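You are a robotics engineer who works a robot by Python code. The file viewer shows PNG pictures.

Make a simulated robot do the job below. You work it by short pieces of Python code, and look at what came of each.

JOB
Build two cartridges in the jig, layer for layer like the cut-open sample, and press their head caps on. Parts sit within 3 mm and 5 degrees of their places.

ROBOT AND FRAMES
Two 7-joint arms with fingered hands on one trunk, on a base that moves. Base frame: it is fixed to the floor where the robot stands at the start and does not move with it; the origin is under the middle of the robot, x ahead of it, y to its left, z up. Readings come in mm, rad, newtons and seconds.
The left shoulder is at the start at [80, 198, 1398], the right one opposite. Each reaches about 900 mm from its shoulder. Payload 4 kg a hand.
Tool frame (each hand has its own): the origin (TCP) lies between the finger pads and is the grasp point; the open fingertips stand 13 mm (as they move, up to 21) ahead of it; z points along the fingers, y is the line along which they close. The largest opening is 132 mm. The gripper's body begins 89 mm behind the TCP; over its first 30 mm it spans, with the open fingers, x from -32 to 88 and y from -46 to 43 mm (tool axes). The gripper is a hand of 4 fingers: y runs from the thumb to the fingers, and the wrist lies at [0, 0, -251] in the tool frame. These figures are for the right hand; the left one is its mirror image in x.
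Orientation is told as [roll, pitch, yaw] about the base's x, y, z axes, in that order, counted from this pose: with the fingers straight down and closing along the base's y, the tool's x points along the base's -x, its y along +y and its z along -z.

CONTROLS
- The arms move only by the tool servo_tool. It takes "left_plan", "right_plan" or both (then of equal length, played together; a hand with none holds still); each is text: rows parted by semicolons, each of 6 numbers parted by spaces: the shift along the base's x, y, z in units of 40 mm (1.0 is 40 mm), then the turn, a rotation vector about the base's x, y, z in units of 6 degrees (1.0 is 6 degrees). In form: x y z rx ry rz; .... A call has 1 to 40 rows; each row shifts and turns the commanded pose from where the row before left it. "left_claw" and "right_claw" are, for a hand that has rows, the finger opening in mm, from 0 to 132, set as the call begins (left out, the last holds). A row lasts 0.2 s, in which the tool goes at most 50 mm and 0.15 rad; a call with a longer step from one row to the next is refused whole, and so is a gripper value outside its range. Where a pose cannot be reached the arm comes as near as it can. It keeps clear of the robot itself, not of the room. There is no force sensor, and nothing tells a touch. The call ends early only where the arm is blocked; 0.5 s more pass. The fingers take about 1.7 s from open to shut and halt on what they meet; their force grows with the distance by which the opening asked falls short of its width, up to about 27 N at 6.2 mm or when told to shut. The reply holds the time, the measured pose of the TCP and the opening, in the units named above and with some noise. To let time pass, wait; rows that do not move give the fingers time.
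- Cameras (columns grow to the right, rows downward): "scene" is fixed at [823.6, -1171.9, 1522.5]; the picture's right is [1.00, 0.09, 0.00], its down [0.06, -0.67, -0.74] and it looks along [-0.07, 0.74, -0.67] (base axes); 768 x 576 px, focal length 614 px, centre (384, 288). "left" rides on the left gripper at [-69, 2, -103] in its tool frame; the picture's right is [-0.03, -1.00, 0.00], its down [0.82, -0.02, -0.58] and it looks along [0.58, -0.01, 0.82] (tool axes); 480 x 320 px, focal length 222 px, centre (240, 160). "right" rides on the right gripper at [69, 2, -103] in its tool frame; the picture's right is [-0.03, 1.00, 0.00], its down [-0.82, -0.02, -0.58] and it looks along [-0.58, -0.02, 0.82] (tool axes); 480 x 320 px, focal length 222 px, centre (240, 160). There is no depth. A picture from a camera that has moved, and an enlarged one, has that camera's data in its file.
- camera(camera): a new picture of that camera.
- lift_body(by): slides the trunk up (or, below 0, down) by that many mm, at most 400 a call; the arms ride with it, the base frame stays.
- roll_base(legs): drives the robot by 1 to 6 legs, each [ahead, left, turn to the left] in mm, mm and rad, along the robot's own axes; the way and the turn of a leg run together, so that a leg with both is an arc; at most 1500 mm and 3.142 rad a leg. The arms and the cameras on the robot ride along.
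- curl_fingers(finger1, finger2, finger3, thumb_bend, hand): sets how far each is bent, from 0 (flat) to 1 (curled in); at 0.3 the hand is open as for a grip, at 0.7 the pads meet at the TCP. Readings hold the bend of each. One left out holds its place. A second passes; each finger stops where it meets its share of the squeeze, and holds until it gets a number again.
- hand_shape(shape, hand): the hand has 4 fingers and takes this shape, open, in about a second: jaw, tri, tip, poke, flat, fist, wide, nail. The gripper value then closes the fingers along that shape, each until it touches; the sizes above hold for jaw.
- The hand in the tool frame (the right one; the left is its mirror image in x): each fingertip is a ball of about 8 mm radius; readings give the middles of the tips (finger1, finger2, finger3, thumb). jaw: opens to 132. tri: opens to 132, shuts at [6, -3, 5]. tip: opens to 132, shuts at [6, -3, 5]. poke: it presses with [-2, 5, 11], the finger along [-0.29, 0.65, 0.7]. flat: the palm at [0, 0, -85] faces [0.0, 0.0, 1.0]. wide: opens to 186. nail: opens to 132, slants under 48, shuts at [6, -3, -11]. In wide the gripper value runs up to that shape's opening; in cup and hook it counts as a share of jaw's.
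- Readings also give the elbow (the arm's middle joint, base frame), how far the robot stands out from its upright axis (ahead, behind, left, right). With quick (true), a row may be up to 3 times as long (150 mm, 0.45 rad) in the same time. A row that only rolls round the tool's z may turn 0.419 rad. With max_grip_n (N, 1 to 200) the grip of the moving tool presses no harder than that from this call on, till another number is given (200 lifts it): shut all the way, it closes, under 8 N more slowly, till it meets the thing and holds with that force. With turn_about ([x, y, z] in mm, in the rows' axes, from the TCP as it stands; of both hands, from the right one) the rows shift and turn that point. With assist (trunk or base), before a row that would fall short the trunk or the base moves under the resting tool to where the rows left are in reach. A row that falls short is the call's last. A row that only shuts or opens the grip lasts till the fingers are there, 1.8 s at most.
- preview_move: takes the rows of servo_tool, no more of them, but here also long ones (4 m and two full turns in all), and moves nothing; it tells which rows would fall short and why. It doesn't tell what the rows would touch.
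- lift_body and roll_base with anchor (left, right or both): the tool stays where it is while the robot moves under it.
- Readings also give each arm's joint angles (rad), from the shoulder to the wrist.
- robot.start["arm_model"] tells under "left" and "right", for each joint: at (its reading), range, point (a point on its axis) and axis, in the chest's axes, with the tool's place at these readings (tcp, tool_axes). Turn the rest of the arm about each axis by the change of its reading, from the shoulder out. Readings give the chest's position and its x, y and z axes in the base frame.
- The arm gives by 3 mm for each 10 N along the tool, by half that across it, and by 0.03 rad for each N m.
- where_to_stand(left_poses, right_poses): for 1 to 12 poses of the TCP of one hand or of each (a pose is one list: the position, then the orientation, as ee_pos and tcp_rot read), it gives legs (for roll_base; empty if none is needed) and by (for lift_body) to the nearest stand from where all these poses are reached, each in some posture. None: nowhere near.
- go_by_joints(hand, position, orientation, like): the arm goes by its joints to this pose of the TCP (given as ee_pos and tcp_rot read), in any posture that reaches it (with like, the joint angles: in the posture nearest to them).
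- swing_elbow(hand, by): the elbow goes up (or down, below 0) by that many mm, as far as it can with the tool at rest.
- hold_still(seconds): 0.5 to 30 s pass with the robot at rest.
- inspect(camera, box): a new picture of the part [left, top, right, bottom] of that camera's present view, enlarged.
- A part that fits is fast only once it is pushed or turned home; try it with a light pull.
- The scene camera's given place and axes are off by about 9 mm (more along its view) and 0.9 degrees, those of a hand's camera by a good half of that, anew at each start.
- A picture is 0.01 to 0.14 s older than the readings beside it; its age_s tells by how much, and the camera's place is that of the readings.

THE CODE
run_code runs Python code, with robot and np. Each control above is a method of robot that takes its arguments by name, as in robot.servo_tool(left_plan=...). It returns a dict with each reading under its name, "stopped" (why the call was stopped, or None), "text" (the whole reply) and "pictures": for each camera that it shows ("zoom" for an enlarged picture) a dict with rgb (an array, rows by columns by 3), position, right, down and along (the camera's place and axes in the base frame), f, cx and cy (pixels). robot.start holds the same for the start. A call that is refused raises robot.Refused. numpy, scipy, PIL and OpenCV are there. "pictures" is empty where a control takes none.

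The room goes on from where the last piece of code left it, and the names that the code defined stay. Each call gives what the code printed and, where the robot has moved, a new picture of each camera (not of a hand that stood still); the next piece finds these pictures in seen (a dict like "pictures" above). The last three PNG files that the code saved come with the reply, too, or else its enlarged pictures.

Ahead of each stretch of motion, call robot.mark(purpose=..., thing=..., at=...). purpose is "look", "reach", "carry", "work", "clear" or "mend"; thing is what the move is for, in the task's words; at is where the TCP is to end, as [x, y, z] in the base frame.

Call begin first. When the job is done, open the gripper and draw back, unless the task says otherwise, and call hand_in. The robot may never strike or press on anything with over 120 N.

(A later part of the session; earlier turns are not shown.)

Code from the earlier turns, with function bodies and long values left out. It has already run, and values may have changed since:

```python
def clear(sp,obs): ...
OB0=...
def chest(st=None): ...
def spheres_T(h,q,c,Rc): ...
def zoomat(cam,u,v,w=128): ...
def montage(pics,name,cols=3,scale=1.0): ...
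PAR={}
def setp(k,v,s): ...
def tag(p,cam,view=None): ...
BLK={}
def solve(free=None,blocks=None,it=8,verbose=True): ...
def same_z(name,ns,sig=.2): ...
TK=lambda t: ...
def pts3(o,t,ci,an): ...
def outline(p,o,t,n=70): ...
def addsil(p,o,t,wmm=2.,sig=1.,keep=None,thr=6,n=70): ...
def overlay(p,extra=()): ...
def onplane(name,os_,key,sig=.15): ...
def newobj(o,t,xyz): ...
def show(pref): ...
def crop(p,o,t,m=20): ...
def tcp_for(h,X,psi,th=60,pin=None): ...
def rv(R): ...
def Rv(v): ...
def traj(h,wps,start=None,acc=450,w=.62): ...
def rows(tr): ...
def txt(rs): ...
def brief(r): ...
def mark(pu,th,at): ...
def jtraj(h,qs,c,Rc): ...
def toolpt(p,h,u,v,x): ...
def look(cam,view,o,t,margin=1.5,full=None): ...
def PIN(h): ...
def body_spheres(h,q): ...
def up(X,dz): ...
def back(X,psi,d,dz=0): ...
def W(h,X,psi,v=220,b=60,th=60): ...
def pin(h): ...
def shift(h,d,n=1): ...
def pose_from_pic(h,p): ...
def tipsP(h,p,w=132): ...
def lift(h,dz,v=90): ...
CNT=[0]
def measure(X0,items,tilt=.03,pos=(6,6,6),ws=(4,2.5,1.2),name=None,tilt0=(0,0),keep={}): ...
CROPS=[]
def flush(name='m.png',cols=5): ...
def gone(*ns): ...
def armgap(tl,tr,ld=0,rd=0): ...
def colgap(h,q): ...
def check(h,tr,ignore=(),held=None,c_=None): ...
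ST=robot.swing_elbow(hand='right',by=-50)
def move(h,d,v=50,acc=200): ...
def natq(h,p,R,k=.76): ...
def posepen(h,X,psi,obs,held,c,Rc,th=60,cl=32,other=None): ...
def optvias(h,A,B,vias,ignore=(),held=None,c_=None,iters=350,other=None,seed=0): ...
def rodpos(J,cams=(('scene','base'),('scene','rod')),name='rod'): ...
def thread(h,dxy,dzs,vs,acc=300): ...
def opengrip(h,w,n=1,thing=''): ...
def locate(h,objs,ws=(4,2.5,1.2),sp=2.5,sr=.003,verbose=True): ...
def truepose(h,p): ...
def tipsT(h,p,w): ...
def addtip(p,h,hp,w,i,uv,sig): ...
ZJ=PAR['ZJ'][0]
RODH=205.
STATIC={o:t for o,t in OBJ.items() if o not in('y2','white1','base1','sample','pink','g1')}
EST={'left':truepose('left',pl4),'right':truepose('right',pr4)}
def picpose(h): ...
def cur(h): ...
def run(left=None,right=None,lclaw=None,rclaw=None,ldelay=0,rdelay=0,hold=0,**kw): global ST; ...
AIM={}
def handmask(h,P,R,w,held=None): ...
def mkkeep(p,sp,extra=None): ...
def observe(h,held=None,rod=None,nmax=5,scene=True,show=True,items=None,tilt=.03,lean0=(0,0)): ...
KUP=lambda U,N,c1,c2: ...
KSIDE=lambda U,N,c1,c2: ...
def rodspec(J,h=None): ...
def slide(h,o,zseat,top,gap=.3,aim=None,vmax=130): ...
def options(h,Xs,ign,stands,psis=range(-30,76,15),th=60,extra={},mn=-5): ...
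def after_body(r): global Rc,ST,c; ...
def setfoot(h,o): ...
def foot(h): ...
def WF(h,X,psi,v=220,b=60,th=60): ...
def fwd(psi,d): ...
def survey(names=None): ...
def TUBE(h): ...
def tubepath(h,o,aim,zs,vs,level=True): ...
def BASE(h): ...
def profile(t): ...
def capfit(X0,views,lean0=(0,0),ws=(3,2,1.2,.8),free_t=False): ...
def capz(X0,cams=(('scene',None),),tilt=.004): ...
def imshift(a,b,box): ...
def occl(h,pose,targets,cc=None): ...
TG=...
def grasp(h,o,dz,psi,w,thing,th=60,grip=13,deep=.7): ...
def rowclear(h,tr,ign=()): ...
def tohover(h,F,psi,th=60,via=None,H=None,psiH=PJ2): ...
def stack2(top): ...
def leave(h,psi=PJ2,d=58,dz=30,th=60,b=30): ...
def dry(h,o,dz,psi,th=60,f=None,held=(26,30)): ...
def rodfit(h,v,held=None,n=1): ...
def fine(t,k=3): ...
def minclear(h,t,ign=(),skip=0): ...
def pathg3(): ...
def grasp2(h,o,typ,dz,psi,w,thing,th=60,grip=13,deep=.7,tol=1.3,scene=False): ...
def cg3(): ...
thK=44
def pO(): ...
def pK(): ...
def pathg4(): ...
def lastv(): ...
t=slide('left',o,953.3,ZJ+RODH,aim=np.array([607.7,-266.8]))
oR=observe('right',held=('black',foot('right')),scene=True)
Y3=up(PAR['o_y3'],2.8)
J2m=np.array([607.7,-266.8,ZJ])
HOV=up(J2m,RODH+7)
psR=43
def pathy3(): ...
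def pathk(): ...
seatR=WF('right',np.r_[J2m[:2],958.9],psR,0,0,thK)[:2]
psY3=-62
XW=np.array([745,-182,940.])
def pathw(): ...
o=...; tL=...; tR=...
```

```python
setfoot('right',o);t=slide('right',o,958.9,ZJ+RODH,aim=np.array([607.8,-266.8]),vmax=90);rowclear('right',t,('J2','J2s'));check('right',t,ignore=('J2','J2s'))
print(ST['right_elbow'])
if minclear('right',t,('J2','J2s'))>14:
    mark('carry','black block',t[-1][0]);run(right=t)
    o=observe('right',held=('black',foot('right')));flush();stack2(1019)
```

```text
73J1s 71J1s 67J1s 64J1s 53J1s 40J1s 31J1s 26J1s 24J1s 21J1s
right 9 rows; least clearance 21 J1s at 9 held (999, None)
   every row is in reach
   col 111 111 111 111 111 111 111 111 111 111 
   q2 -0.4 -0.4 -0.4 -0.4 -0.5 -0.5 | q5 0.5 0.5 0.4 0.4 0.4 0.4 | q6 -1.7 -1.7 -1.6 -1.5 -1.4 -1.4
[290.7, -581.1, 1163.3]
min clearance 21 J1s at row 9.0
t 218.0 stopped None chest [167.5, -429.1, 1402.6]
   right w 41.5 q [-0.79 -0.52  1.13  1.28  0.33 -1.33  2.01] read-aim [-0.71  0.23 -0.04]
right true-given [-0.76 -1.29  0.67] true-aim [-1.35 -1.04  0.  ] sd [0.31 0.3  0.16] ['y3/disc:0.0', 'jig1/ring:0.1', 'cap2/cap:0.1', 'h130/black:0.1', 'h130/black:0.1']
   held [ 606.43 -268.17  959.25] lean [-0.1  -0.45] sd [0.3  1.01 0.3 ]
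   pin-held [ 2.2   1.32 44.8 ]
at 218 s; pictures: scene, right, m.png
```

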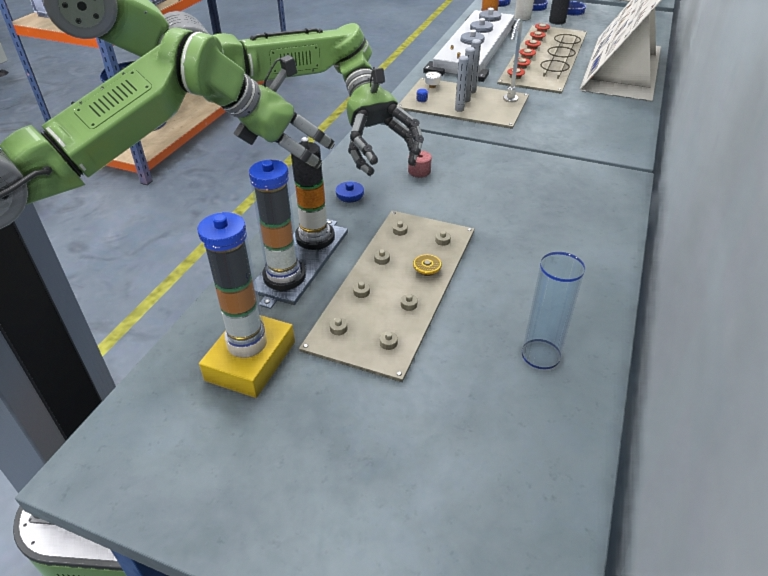

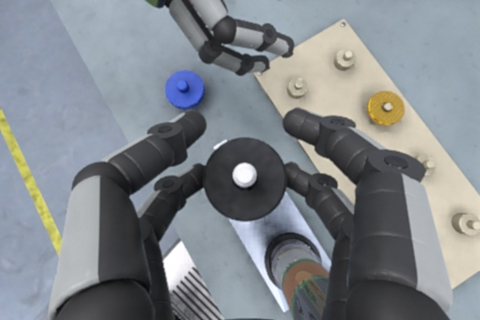

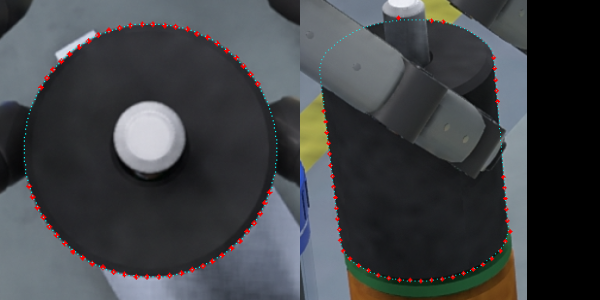

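```python
XT=up(PAR['o_tube2'],161.5)
for th in(44,48):
    options('right',[XT,back(XT,20,30,22)],['tube2'],[(0,0,1402)],psis=range(5,40,5),th=th)
    options('right',[up(J2m,RODH+7+161.5+15),np.r_[J2m[:2],853.8+161.5]],['J2','J2s'],[(0,0,1402)],psis=range(30,66,5),th=th)
psT=20;thT=44
def pathT(): return traj('right',[W('right',up(pin('right'),66),psR,130,25,thK),W('right',(700,-380,1110),36,235,70,thT),W('right',back(XT,psT,130,110),psT,235,80,thT),W('right',back(XT,psT,34,30),psT,150,0,thT)])
def pathY(): return traj('left',[W('left',back(Y3,psY3,18,12),psY3,180,0)])
tR=pathT();tL=pathY();check('right',tR,ignore=('J2s',));rowclear('right',tR);rowclear('left',tL)
for d in(4,6,8,10): armgap(tL,tR,ld=d)
occl('right',tR[-1],TG)
```

```text
44 (0, 0, 1402) 5:43sa/L632/0.8-1.0/1.9 10:43sa/L632/0.8-1.0/1.8 15:45sa/L633/0.8-1.1/1.6 20:49sa/L636/0.8-1.1/1.5 25:53sa/L640/0.8-1.1/1.4
   44 (0, 0, 1402) 30:15J1/L398/1.5-2.3/2.6 35:18J1/L394/1.4-2.3/2.5 40:21J1/L391/1.4-2.3/2.5 45:26J1/L390/1.4-2.3/2.4 50:28J1/L391/1.4-2.3/2.3 55:26J1/L393/1.4-2.3/2.2 60:22J1/L397/1.5-2.3/2.2 65:18J1/L403/1.5-2.3/2.1
   48 (0, 0, 1402) 5:29sa/L624/0.8-1.0/1.9 10:29sa/L624/0.8-1.0/1.8 15:31sa/L625/0.8-1.0/1.6 20:34sa/L628/0.8-1.0/1.5 25:41sa/L633/0.8-1.0/1.3 30:46sa/L639/0.8-1.1/1.2
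   48 (0, 0, 1402) 30:12J1/L393/1.3-2.1/2.5 35:15J1/L389/1.3-2.1/2.5 40:18J1/L386/1.3-2.1/2.4 45:23J1/L385/1.3-2.1/2.3 50:21J1/L386/1.3-2.1/2.2 55:19J1/L388/1.3-2.1/2.2 60:15J1/L393/1.3-2.1/2.1 65:11J1/L398/1.4-2.2/2.0
right 17 rows; least clearance 15 sample at 10 held (999, None)
   every row is in reach
   col 111 111 111 111 104 94 82 72 69 75 88 106 127 145 161 174 189 194 
   q2 -0.5 -0.5 -0.4 -0.4 -0.2 -0.1 0.2 0.4 0.6 0.6 | q5 0.4 0.4 0.5 0.6 0.7 0.7 0.7 0.6 0.6 0.5 | q6 -1.4 -1.5 -1.6 -1.7 -1.7 -1.7 -1.6 -1.4 -1.1 -1.1
8J2s 8J2s 15J2s 32J2 35J2 55J2 80J1s 81sample 68sample 56sample 49sample 47sample 45sample 45sample 43sample 45sample 26tube2 20tube2
75J2s 72J2s 67J2s 65J2s 65J2s 73J2s 55J2s 42J2s 37J2s
arm gap (76, 0)
arm gap (76, 0)
arm gap (76, 0)
arm gap (76, 0)
J2lo:33 J2mid:-2 J2hi:-17 J2top:8 y4:30 g3:65 g4:22 y3:58 w2:-29 o2:-40
at 218 s; pictures: scene
```

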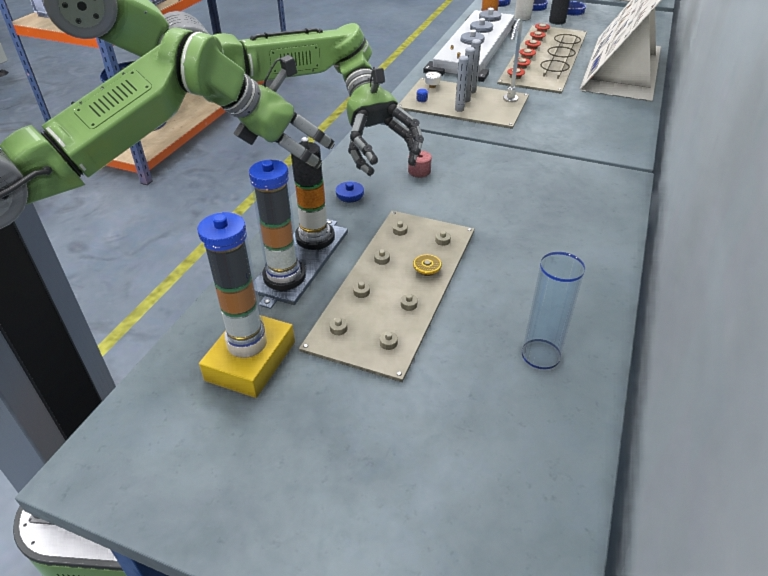

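```python
opengrip('right',76,thing='black block')
tR=pathT();tL=pathY();mark('reach','gold disc',tL[-1][0]);run(left=tL,right=tR,ldelay=8)
o=observe('left',held=('disc',PAR['o_y3']),tilt=.003);print(PAR['o_y3'])
oT=observe('right',held=('tube',PAR['o_tube2']),items=TUBE('right'),tilt=.003);flush()
c,Rc=chest();print(clear(spheres_T('right',np.array(ST['right_joint angles']),c,Rc),{k:v for k,v in OB0.items() if k!='tube2'}))
```

```text
t 219.7 stopped None chest [167.4, -429.1, 1402.6]
   right w 75.2 q [-0.79 -0.52  1.13  1.28  0.33 -1.33  2.01] read-aim [ 0.69  1.1  -0.55]
t 224.4 stopped None chest [169.3, -431.2, 1400.5]
   left w 67.9 q [ 0.18  0.41  0.26  0.55  1.52 -1.35  0.2 ] read-aim [-0.36 -1.08 -2.44]
   right w 75.3 q [-0.06  0.55  0.6   0.5   0.54 -1.06  1.5 ] read-aim [ 1.77 -0.04  1.25]
left true-given [0.47 0.18 0.18] true-aim [ 0.35 -1.25 -2.06] sd [0.44 0.85 0.41] ['h131/disc:0.1', 'h131/disc:0.1']
   held [ 819.85 -342.84  841.21] lean [ 0.01 -0.01] sd [0.13 0.76 0.63]
   pin-held [-8.14 14.25 13.08]
[ 819.87 -343.23  841.55]
right true-given [-1.2  -0.38 -0.88] true-aim [0.96 0.06 0.36] sd [0.56 0.39 0.63] ['h132/tubet:0.1', 'h132/tubeb:0.2', 'h132/tubet:0.1', 'h132/tubeb:0.0']
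   held [1000.6  -520.6   822.12] lean [ 0.01 -0.01] sd [0.17 0.54 0.55]
   pin-held [-30.86 -11.42 191.63]
(np.float64(54.26170692490314), 'sample')
at 224 s; pictures: scene, right, left, m.png
```

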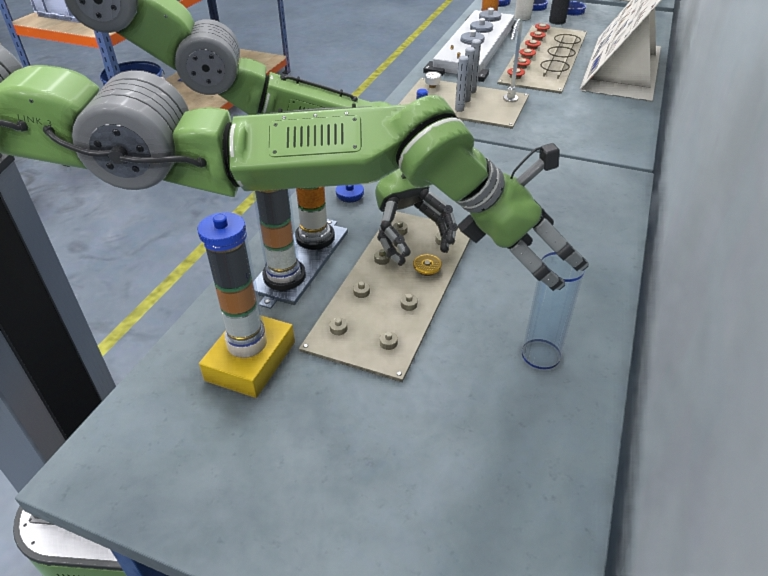

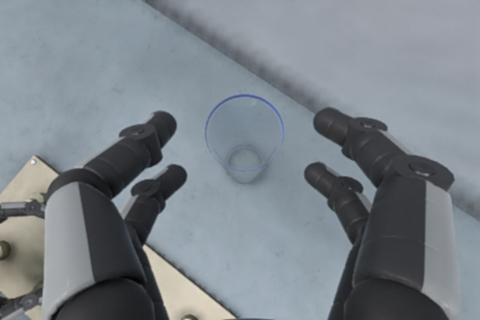

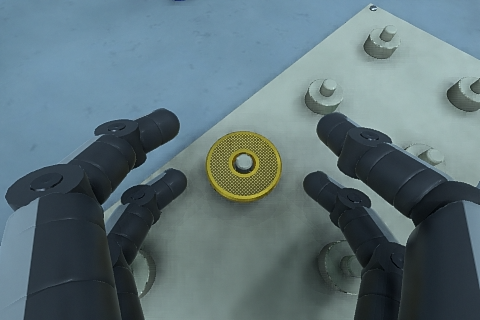

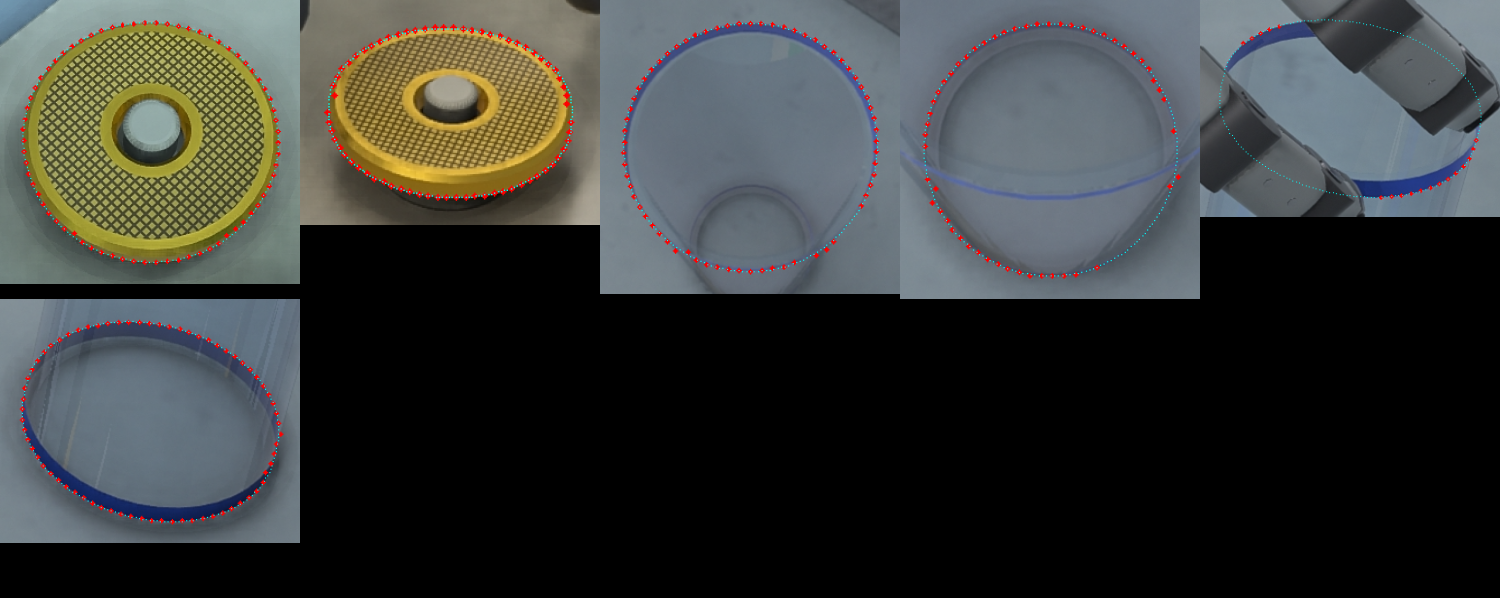

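```python
def trust(h,k=.3): P,R=cur(h);EST[h]=(AIM[h]+k*(P-AIM[h]),R)
trust('left')
def cy3():
    F=foot('left');return tohover('left',F,psY3,via=[WF('left',np.r_[F[:2]+[-22,22],HOV[2]-35],psY3-2,235,80)])
t=dry('left',o,2.8,psY3,f=cy3,held=(26,3));m=minclear('left',t);armgap(t,[cur('right')]*2)
if m>10:
    ok,o=grasp2('left',o,'disc',2.8,psY3,43,'gold disc',tol=1.2,scene=True)
    if ok:
        STATIC.pop('y3');t=cy3();mark('carry','gold disc',t[-1][0]);run(left=t)
        o=observe('left',held=('disc',foot('left')),scene=False);flush()
```

```text
left 12 rows; least clearance 22 J2 at 10 held (7, 'J2')
   every row is in reach
   col 194 185 173 155 140 127 108 91 72 57 45 35 31 
   q2 0.5 0.4 0.2 -0.0 -0.3 -0.4 -0.5 -0.5 | q5 1.5 1.5 1.5 1.6 1.8 2.0 2.0 2.0 | q6 -1.3 -1.3 -1.6 -1.9 -2.2 -2.3 -2.4 -2.4
26J2s 27J2s 28J2s 40J2s 62J2s 82J2s 58J2s 44J2 35J2 29J2 21J2 24J2 24J2s
min clearance 21 J2 at row 10.333333333333334
arm gap (171, 4)
t 225.7 stopped None chest [169.2, -431.1, 1400.5]
   left w 67.9 q [ 0.15  0.53  0.15  0.46  1.54 -1.29  0.11] read-aim [-0.91  0.4  -1.56]
left true-given [0.21 0.57 0.71] true-aim [-0.59  0.84 -0.81] sd [0.44 0.85 0.41] ['h133/disc:0.1', 'h133/disc:0.1']
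   held [ 819.82 -342.8   841.17] lean [ 0.01 -0.02] sd [0.14 0.76 0.63]
   pin-held [-0.27  0.2   2.04]
pinch error along, across, up [-1.   -0.15 -0.76]
t 227.2 stopped None chest [169.5, -431.2, 1400.5]
   left w 44.3 q [ 0.15  0.53  0.15  0.46  1.54 -1.29  0.11] read-aim [-0.01 -0.34 -0.74]
t 230.9 stopped None chest [169.4, -430.3, 1401.2]
   left w 44.0 q [ 0.51 -0.6   1.18  1.26  1.97 -2.34  1.02] read-aim [ 1.14 -1.06  0.38]
left true-given [-0.55  0.47 -0.34] true-aim [ 1.11 -0.76  0.59] sd [0.43 0.55 0.41] ['tube2/tubeb:0.0', 'jig2/ring:0.0', 'h134/disc:0.2']
   held [ 608.46 -267.49 1044.21] lean [-0.26 -0.66] sd [0.3  0.34 0.75]
   pin-held [ 0.17 -0.06  1.91]
at 231 s; pictures: scene, left, m.png
```

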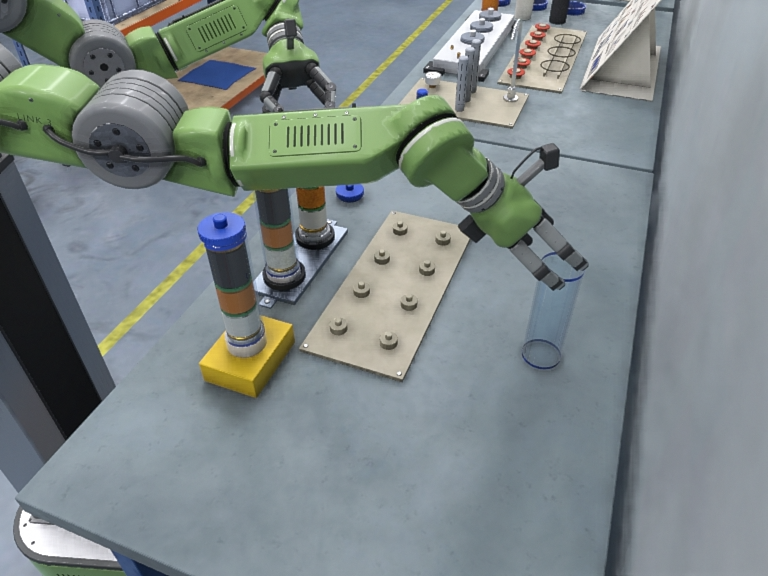

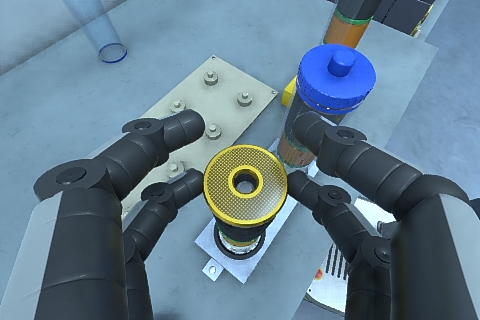

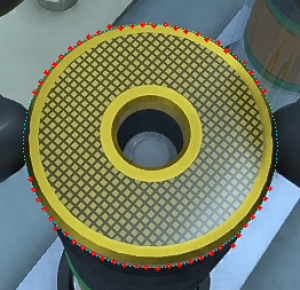

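```python
setfoot('left',o);tL=slide('left',o,1018.9,ZJ+RODH,aim=np.array([607.8,-267.1]),gap=.2)
trust('right',.4);tR=traj('right',[W('right',oT['held'][:3]+[0,0,161.5]+fwd(psT,.3),psT,60,0,thT)],acc=300);rowclear('right',tR,('tube2',))
mark('carry','gold disc',tL[-1][0]);run(left=tL,right=tR)
o=observe('left',held=('disc',foot('left')),scene=False);stack2(1025)
oT=observe('right',held=('tube',oT['held'][:3]),items=TUBE('right'),tilt=.003);flush(cols=5)
```

```text
50sample 51sample 56sample 62sample 73sample 75sample
t 233.0 stopped None chest [169.8, -430.3, 1401.2]
   left w 43.9 q [ 0.51 -0.58  1.12  1.25  1.92 -2.29  0.93] read-aim [-1.06 -0.44  0.02]
   right w 75.3 q [-0.07  0.9   0.22  0.31  0.49 -0.82  1.38] read-aim [0.13 0.91 0.3 ]
left true-given [-0.46 -0.48 -0.39] true-aim [-0.79 -0.57  0.27] sd [0.4  0.53 0.41] ['tube2/tubeb:0.1', 'jig2/ring:0.0', 'h135/disc:0.1']
   held [ 606.91 -267.48 1019.8 ] lean [-0.08 -0.8 ] sd [0.28 0.33 0.8 ]
   pin-held [ 0.26 -0.23  1.48]
right true-given [-0.08 -0.81 -0.57] true-aim [ 0.26  0.27 -0.46] sd [0.58 0.44 0.75] ['h136/tubet:0.0', 'h136/tubeb:0.1', 'h136/tubet:-', 'h136/tubeb:0.0']
   held [1000.79 -519.81  821.29] lean [-0.03 -0.11] sd [0.2  0.66 0.7 ]
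   pin-held [  0.37  -0.33 161.84]
at 233 s; pictures: scene, right, left, m.png
```

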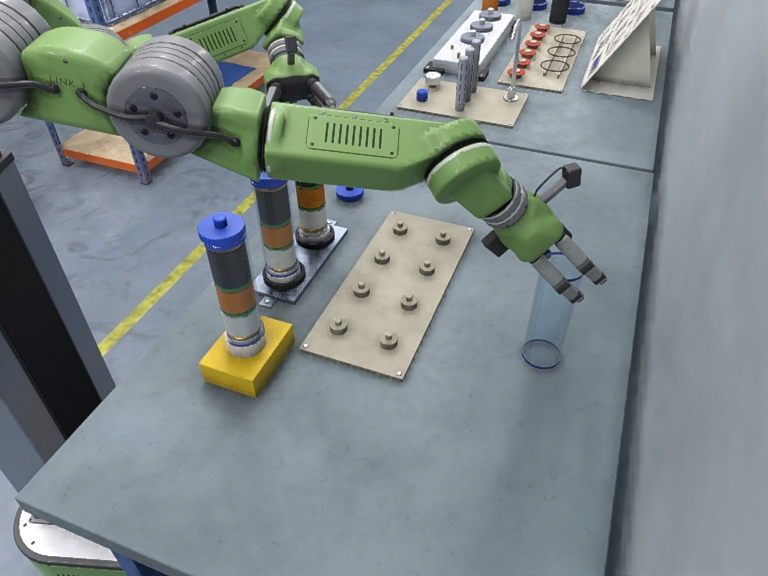

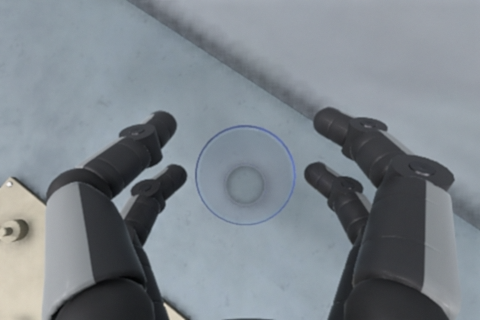

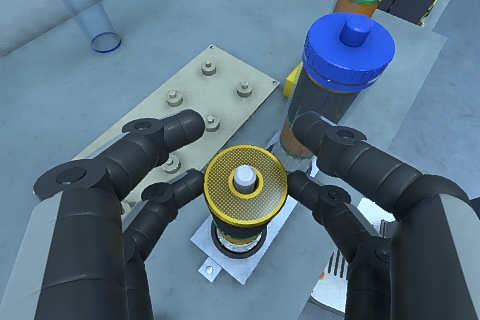

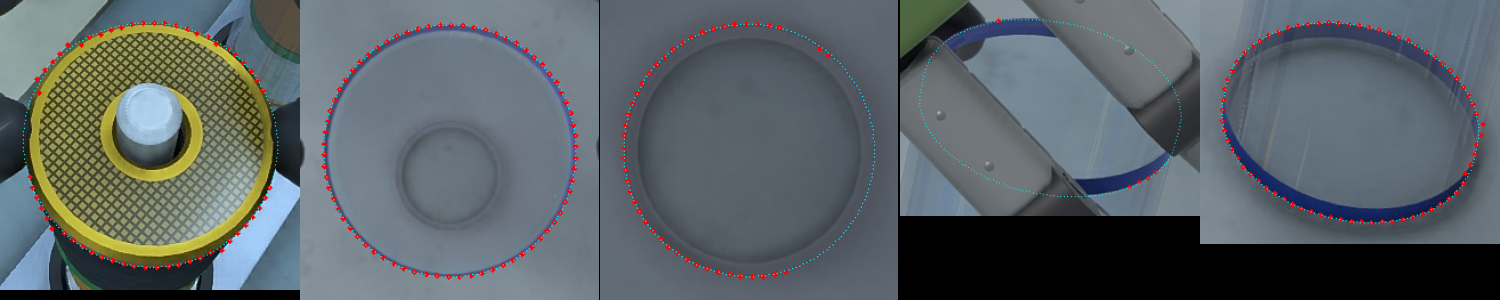

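```python
setfoot('right',oT);psR2=48;thC=50;psC=-40
XC=up(PAR['o_cap2'],26.1)
options('left',[XC,back(XC,psC,18,16)],['cap2'],[(0,0,1401)],psis=range(-70,-15,10),th=thC)
options('left',[np.r_[J2m[:2],1043+26.1],np.r_[J2m[:2],1027+26.1-8]],['J2','J2s'],[(0,0,1401)],psis=range(-80,-35,5),th=thC)
def pathTube():
    F=foot('right');H=up(J2m,RODH+8)
    return traj('right',[WF('right',up(F,30),psT,80,12,thT),WF('right',(905,-470,985),24,235,90,thT),WF('right',(760,-365,1075),36,235,80,thT),WF('right',H+[48,-32,22],psR2,200,30,thT),WF('right',H,psR2,100,0,thT)],acc=380)
def pathC(): return traj('left',[leave('left',d=60,dz=12,b=30),W('left',back(XC,psC,55,85),psC,220,55,thC),W('left',back(XC,psC,16,16),psC,130,0,thC)])
tR=pathTube();tL=pathC();check('right',tR,ignore=('tube2',),held=(31,162));rowclear('right',tR,('tube2',));check('left',tL,ignore=('J2s',));rowclear('left',tL);armgap(tL,tR);occl('right',tR[-1],{**TG,'tubetop':up(J2m,390)})
```

```text
50 (0, 0, 1401) -70:80pi/L590/2.1-2.2/0.4 -60:86J2/L566/2.0-2.1/0.4 -50:84J2/L543/1.8-1.9/0.5 -40:83J2/L520/1.7-1.7/0.5 -30:80J2/L499/1.5-1.6/0.6 -20:77J2/L480/1.3-1.3/0.6
   50 (0, 0, 1401) -80:52J1/L403/2.7-2.8/1.5 -75:49J1/L389/2.6-2.7/1.4 -70:47J1/L374/2.4-2.5/1.3 -65:45J1/L360/2.3-2.4/1.3 -60:43J1/L346/2.2-2.3/1.3
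right 18 rows; least clearance 35 sample at 8 held (8, 'J2')
   every row is in reach
   col 232 230 225 211 192 178 164 150 141 131 124 117 110 104 101 102 104 107 109 
   q2 0.9 0.9 0.6 0.4 0.3 0.2 0.1 -0.0 -0.1 -0.1 -0.1 | q5 0.5 0.5 0.6 0.6 0.8 0.9 1.0 1.0 0.9 0.8 0.8 | q6 -0.8 -0.9 -1.2 -1.6 -1.8 -2.1 -2.2 -2.3 -2.2 -2.2 -2.2
74sample 78sample 86sample 78sample 71sample 72sample 74sample 77sample 79sample 84sample 90sample 96sample 103sample 111sample 119sample 128sample 135sample 141sample 143sample
left 11 rows; least clearance 10 cap2 at 11 held (999, None)
   every row is in reach
   col 29 30 31 33 33 35 38 42 45 50 52 53 
   q2 -0.5 -0.5 -0.4 -0.4 -0.4 -0.3 -0.3 | q5 1.9 2.1 2.0 1.7 1.5 1.4 1.4 | q6 -2.3 -2.5 -2.5 -2.2 -1.9 -1.8 -1.7
8J2s 8J2s 18J2s 37J2s 38J2s 54J2s 76J2s 78cap2 55cap2 33cap2 14cap2 9cap2
arm gap (172, 18)
J2lo:254 J2mid:200 J2hi:121 J2top:77 y4:284 g3:314 g4:327 y3:353 w2:187 o2:357 tubetop:-10
at 233 s; pictures: scene
```

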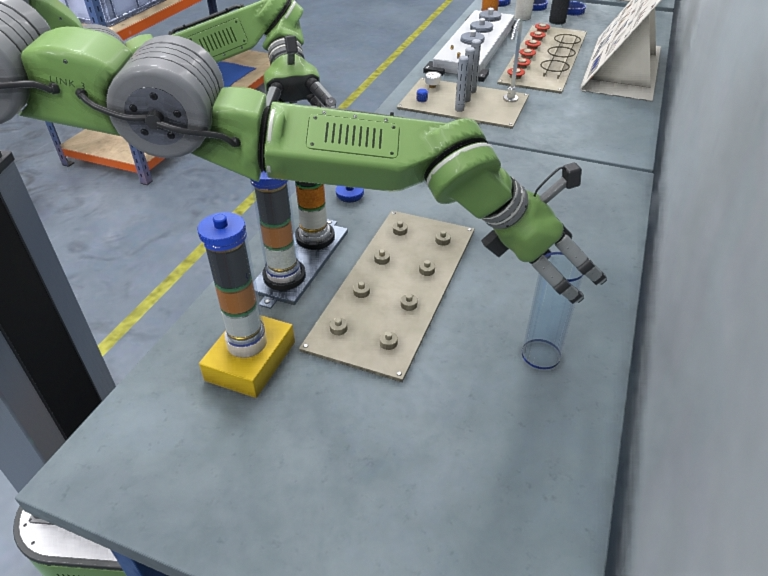

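```python
PR=cur('right');mark('clear','gold disc',cur('left')[0])
run(left=shift('left',[0,0,0],1),right=shift('right',[0,0,0],1),lclaw=68,rclaw=51,max_grip_n=13)
EST['right']=PR;setfoot('right',oT);gone('tube2');STATIC.pop('tube2')
if ST['right_width']>48:
    tR=pathTube();tL=pathC();mark('carry','clear tube',tR[-1][0]);run(left=tL,right=tR)
    o=observe('right',held=('tube',foot('right')),items=TUBE('right'));flush()
```

```text
t 234.5 stopped None chest [169.6, -430.2, 1401.2]
   left w 67.7 q [ 0.51 -0.58  1.12  1.25  1.92 -2.29  0.94] read-aim [-0.48  0.24 -0.15]
   right w 52.1 q [-0.07  0.9   0.22  0.31  0.49 -0.82  1.38] read-aim [-0.07  0.7   1.17]
t 239.2 stopped None chest [167.1, -430.1, 1398.1]
   left w 67.8 q [ 0.78 -0.28  0.73  1.05  1.42 -1.77  0.54] read-aim [-1.38  1.95 -0.43]
   right w 51.6 q [-0.76 -0.45  1.67  1.1   0.65 -1.9   2.13] read-aim [-0.37 -1.32  0.82]
right true-given [-0.27 -0.07 -0.42] true-aim [-0.34 -1.21 -0.01] sd [0.53 0.37 0.34] ['jig1/ring:0.1', 'cap2/cap:0.1', 'h137/tubet:0.1', 'h137/tubeb:0.3', 'h137/tubet:0.2', 'h137/tubeb:0.1']
   held [ 607.26 -268.55 1043.93] lean [0.07 0.35] sd [0.14 0.33 0.2 ]
   pin-held [  0.52   1.09 162.78]
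at 239 s; pictures: scene, right, left, m.png
```

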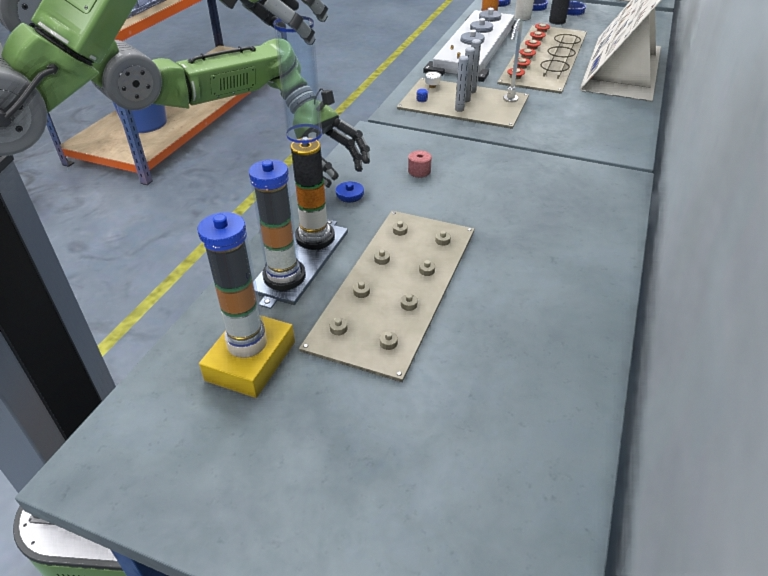

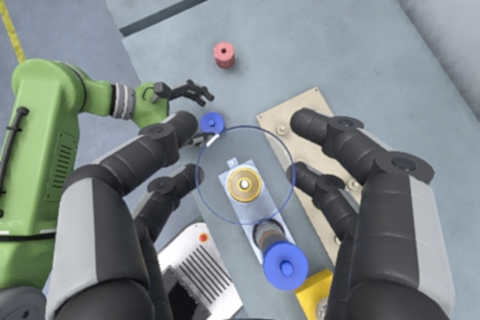

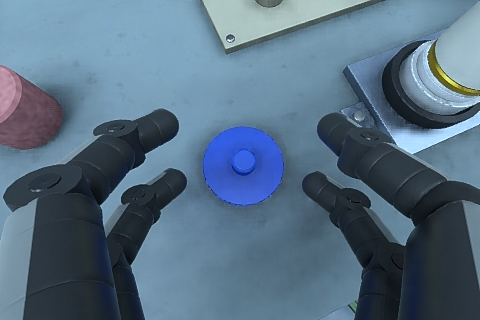

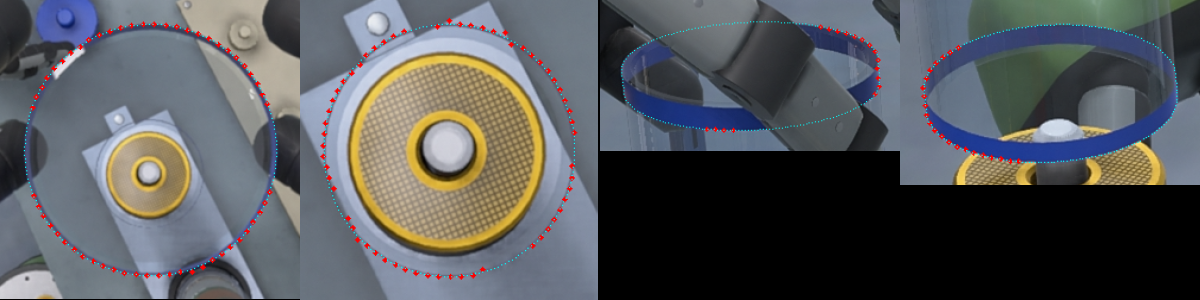

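```python
v=lastv()
def fitv(X0,typ,views,keep=None,pos=(3,3,1.),tilt=.003):
    CNT[0]+=1;o='m%d'%CNT[0];setp('o_'+o,[*X0[:3],0,0],[*pos,tilt,tilt])
    L=[look(cam,vv,o,typ,full=tag(robot.camera(camera=cam)['pictures'][cam],cam,vv)) for cam,vv in views]
    for w in(2.5,1.5,.9):
        ks=[addsil(p,o,typ,w,keep=(keep or {}).get(p['cam'])) for p in L];s=solve(free={'o_'+o},blocks=[k for k in ks if k in BLK],it=4)
    res=[round(float(np.median(np.abs(BLK[k][1]()))),2) for k in ks if k in BLK]
    for k in ks: BLK.pop(k,None)
    CROPS.extend(crop(p,o,typ) for p in L);print(typ,PAR['o_'+o][:3],s['o_'+o][:3],res);return PAR['o_'+o].copy()
side=lambda U,N,c1,c2:np.abs(N[:,0])>.9
g_=fitv([607,-267.4,1019],'disc',[('right',v),('scene',None)],keep={'scene':side})
for z,typ in((958.9,'black'),(913.3,'orange'),(867.5,'white')): fitv([607.4,-267,z],typ,[('scene',None)],keep={'scene':side},pos=(3,.5,.3))
flush();print(profile('tubeb'),profile('tubet'))
montage([zoomat('scene',309,165,110),zoomat('scene',313,215,110),zoomat('right',245,184,70)],'z.png',3,.7)
```

```text
disc [ 606.94 -268.03 1019.1 ] [0.08 0.09 0.53] [0.1, 0.11]
black [ 607.24 -267.04  958.9 ] [0.17 0.48 0.29] [0.03]
orange [ 607.76 -267.01  913.31] [0.17 0.49 0.3 ] [0.07]
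white [ 607.59 -266.98  867.53] [0.17 0.47 0.29] [0.24]
[(np.float64(28.943534034699542), 0), (np.float64(28.943534034699542), np.float64(5.021327627350244))] [(np.float64(28.943534034699542), np.float64(173.42973349652723)), (np.float64(28.943534034699542), np.float64(178.45106112387748))]
at 239 s; pictures: m.png, z.png
```

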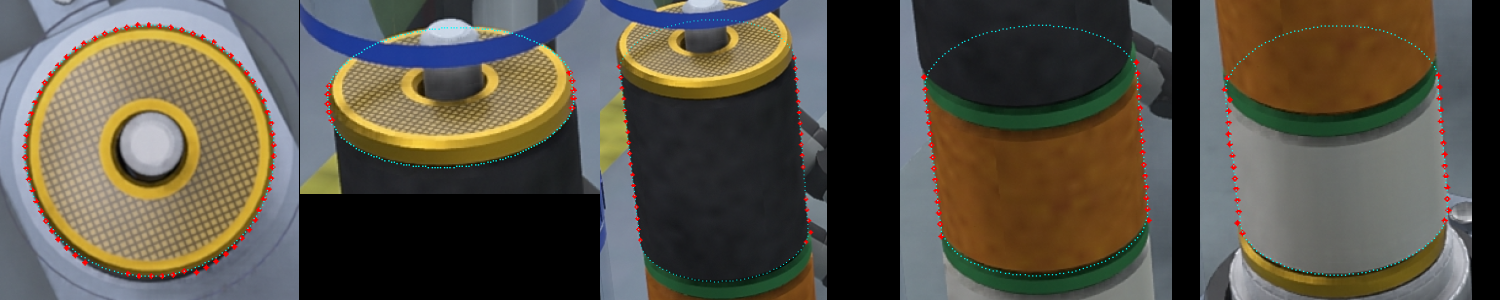

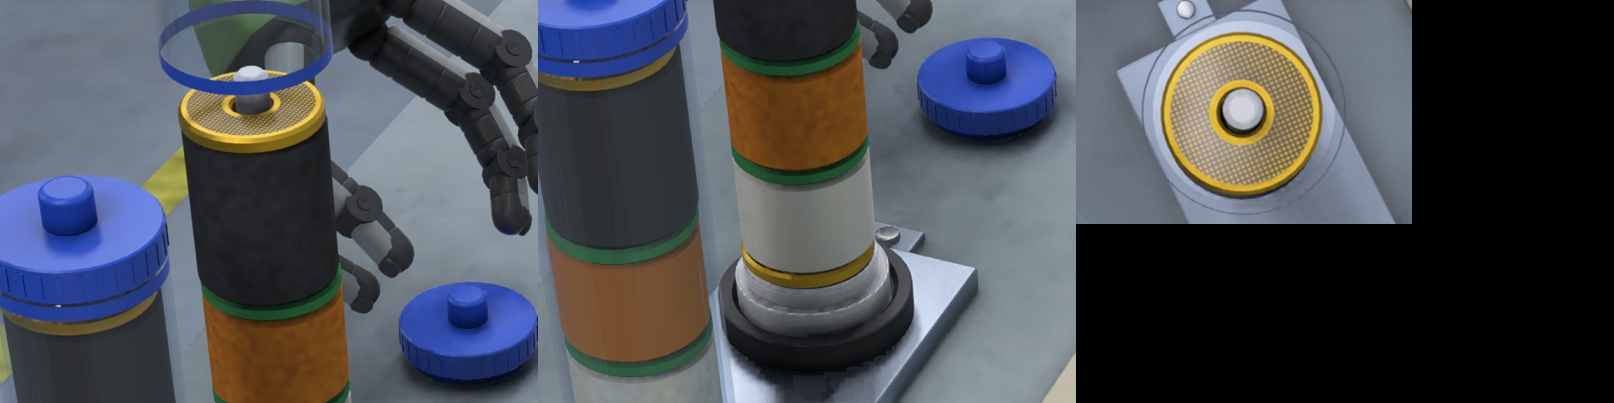

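```python
oC=observe('left',held=('cap',PAR['o_cap2']),tilt=.003);print(PAR['o_cap2'])
trust('left',.4);tL=traj('left',[W('left',oC['held'][:3]+[0,0,26.1]+fwd(psC,.2),psC,45,0,thC)],acc=250)
setfoot('right',o);tR=tubepath('right',o,(607.2,-267.6),[1036,1008],[30,28]);print(len(tL),len(tR))
if np.linalg.norm(oC['held'][:3]-PAR['o_cap2'][:3])<3:
    mark('carry','clear tube',tR[-1][0]);run(left=tL,right=tR,lclaw=34)
    o=observe('right',held=('tube',foot('right')),items=TUBE('right'));oC=observe('left',held=('cap',oC['held'][:3]),tilt=.003)
flush()
```

```text
left true-given [ 0.14 -0.93 -0.42] true-aim [-1.23  1.17 -0.18] sd [0.33 0.33 0.29] ['jig2/ring:0.1', 'h142/cap:0.2', 'h142/cap:0.1']
   held [ 652.76 -105.63  821.56] lean [-0.01 -0.02] sd [0.14 0.24 0.17]
   pin-held [-13.58  11.18  42.12]
[ 652.72 -105.93  821.74]
5 8
t 241.2 stopped None chest [166.5, -429.8, 1394.5]
   left w 34.3 q [ 0.73 -0.28  0.78  0.94  1.38 -1.67  0.49] read-aim [-0.07  1.53  0.76]
   right w 51.5 q [-0.76 -0.43  1.49  1.26  0.64 -1.87  2.11] read-aim [-0.34  1.35  1.99]
right true-given [-0.32  0.1  -1.1 ] true-aim [0.05 0.99 1.47] sd [0.49 0.36 0.31] ['jig1/ring:0.1', 'cap2/cap:0.4', 'h143/tubet:0.1', 'h143/tubeb:0.3', 'h143/tubet:0.1', 'h143/tubeb:0.3']
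   held [ 608.07 -267.13 1009.63] lean [-0.28  0.1 ] sd [0.13 0.27 0.19]
   pin-held [ -0.39   0.67 162.56]
left true-given [ 0.88 -1.17  0.49] true-aim [0.12 0.82 1.34] sd [0.34 0.32 0.3 ] ['jig2/ring:0.1', 'h144/cap:0.1', 'h144/cap:0.2']
   held [ 652.9  -106.12  821.43] lean [ 0.   -0.01] sd [0.16 0.27 0.21]
   pin-held [ 0.06  1.22 27.6 ]
at 241 s; pictures: scene, right, left, m.png
```

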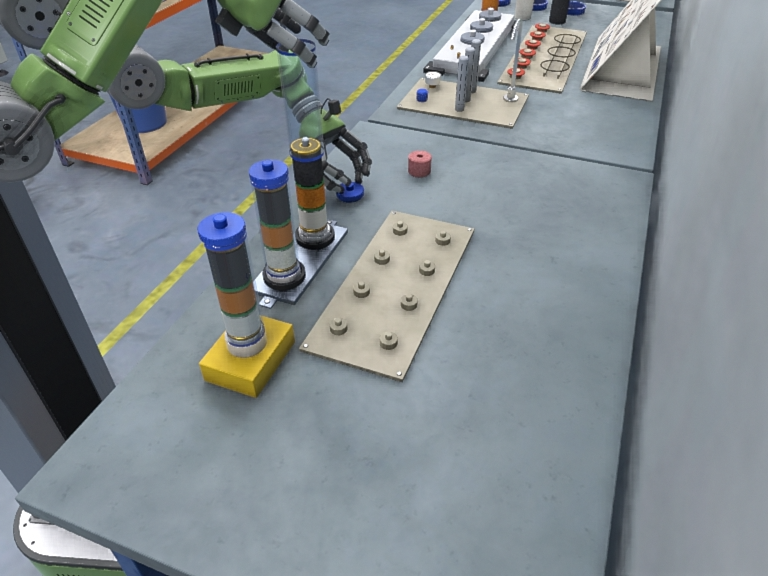

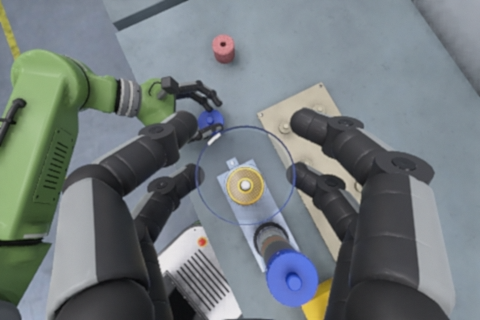

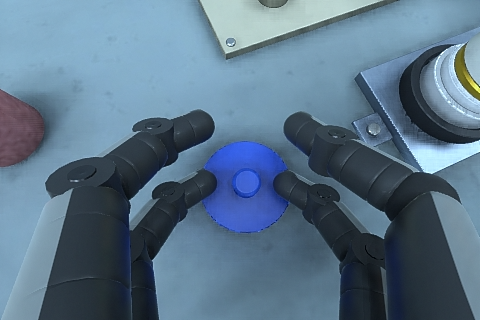

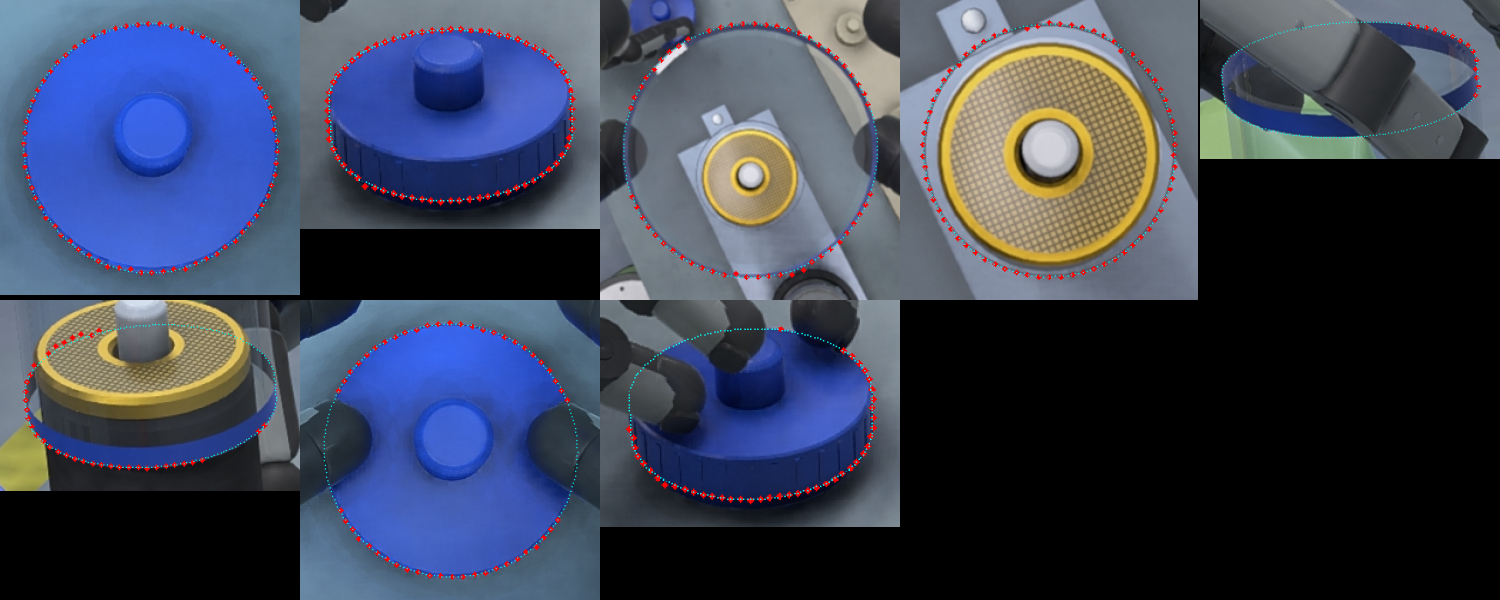

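```python
setfoot('right',o);trust('right',.7)
o2={'held':np.r_[foot('right'),o['held'][3:]]}
tR=tubepath('right',o2,(607.5,-267.0),[1000,868,ZJ+21.6],[50,80,22],level=False);check('right',tR,ignore=('J2','J2s'));m=minclear('right',tR,('J2','J2s'))
tL=shift('left',[.1,-1.0,-1.1],2)
if m>15:
    mark('carry','clear tube',tR[-1][0]);run(left=tL,right=tR)
    o=observe('right',held=('tube',foot('right')),items=TUBE('right'));oC=observe('left',held=('cap',oC['held'][:3]),tilt=.003);flush()
    montage([zoomat('scene',307,150,90),zoomat('scene',315,230,70),zoomat('scene',284,272,70)],'z.png',3,.7)
```

```text
right 14 rows; least clearance 29 J1s at 14 held (999, None)
   every row is in reach
   col 108 108 109 109 109 109 109 109 109 109 109 109 109 109 109 
   q2 -0.2 -0.3 -0.3 -0.4 -0.4 -0.5 -0.5 -0.5 -0.5 | q5 0.7 0.7 0.6 0.6 0.5 0.5 0.5 0.5 0.5 | q6 -2.0 -2.0 -1.8 -1.7 -1.6 -1.5 -1.5 -1.4 -1.4
min clearance 29 J1s at row 14.0
t 244.5 stopped None chest [166.6, -430.0, 1394.4]
   left w 35.2 q [ 0.73 -0.28  0.78  0.95  1.38 -1.66  0.48] read-aim [ 0.32  0.15 -0.23]
   right w 51.5 q [-0.76 -0.52  1.16  1.3   0.44 -1.38  1.9 ] read-aim [-0.31 -1.7  -0.01]
right true-given [0.6  1.43 0.61] true-aim [-0.2  -0.29  0.8 ] sd [0.44 0.43 0.23] ['jig1/ring:0.1', 'cap2/cap:0.1', 'h145/tubet:0.0', 'h145/tubeb:0.8', 'h145/tubet:-', 'h145/tubeb:0.3']
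   held [ 607.93 -268.01  854.31] lean [-0.64  0.41] sd [0.13 0.19 0.21]
   pin-held [ -1.01   1.38 162.46]
left true-given [-0.2   0.28  0.55] true-aim [0.7  0.05 0.7 ] sd [0.34 0.32 0.3 ] ['jig2/ring:0.1', 'h146/cap:0.1', 'h146/cap:0.1']
   held [ 653.34 -106.48  821.53] lean [-0. -0.] sd [0.17 0.27 0.21]
   pin-held [ 0.47  0.66 27.1 ]
at 244 s; pictures: scene, right, m.png, z.png
```

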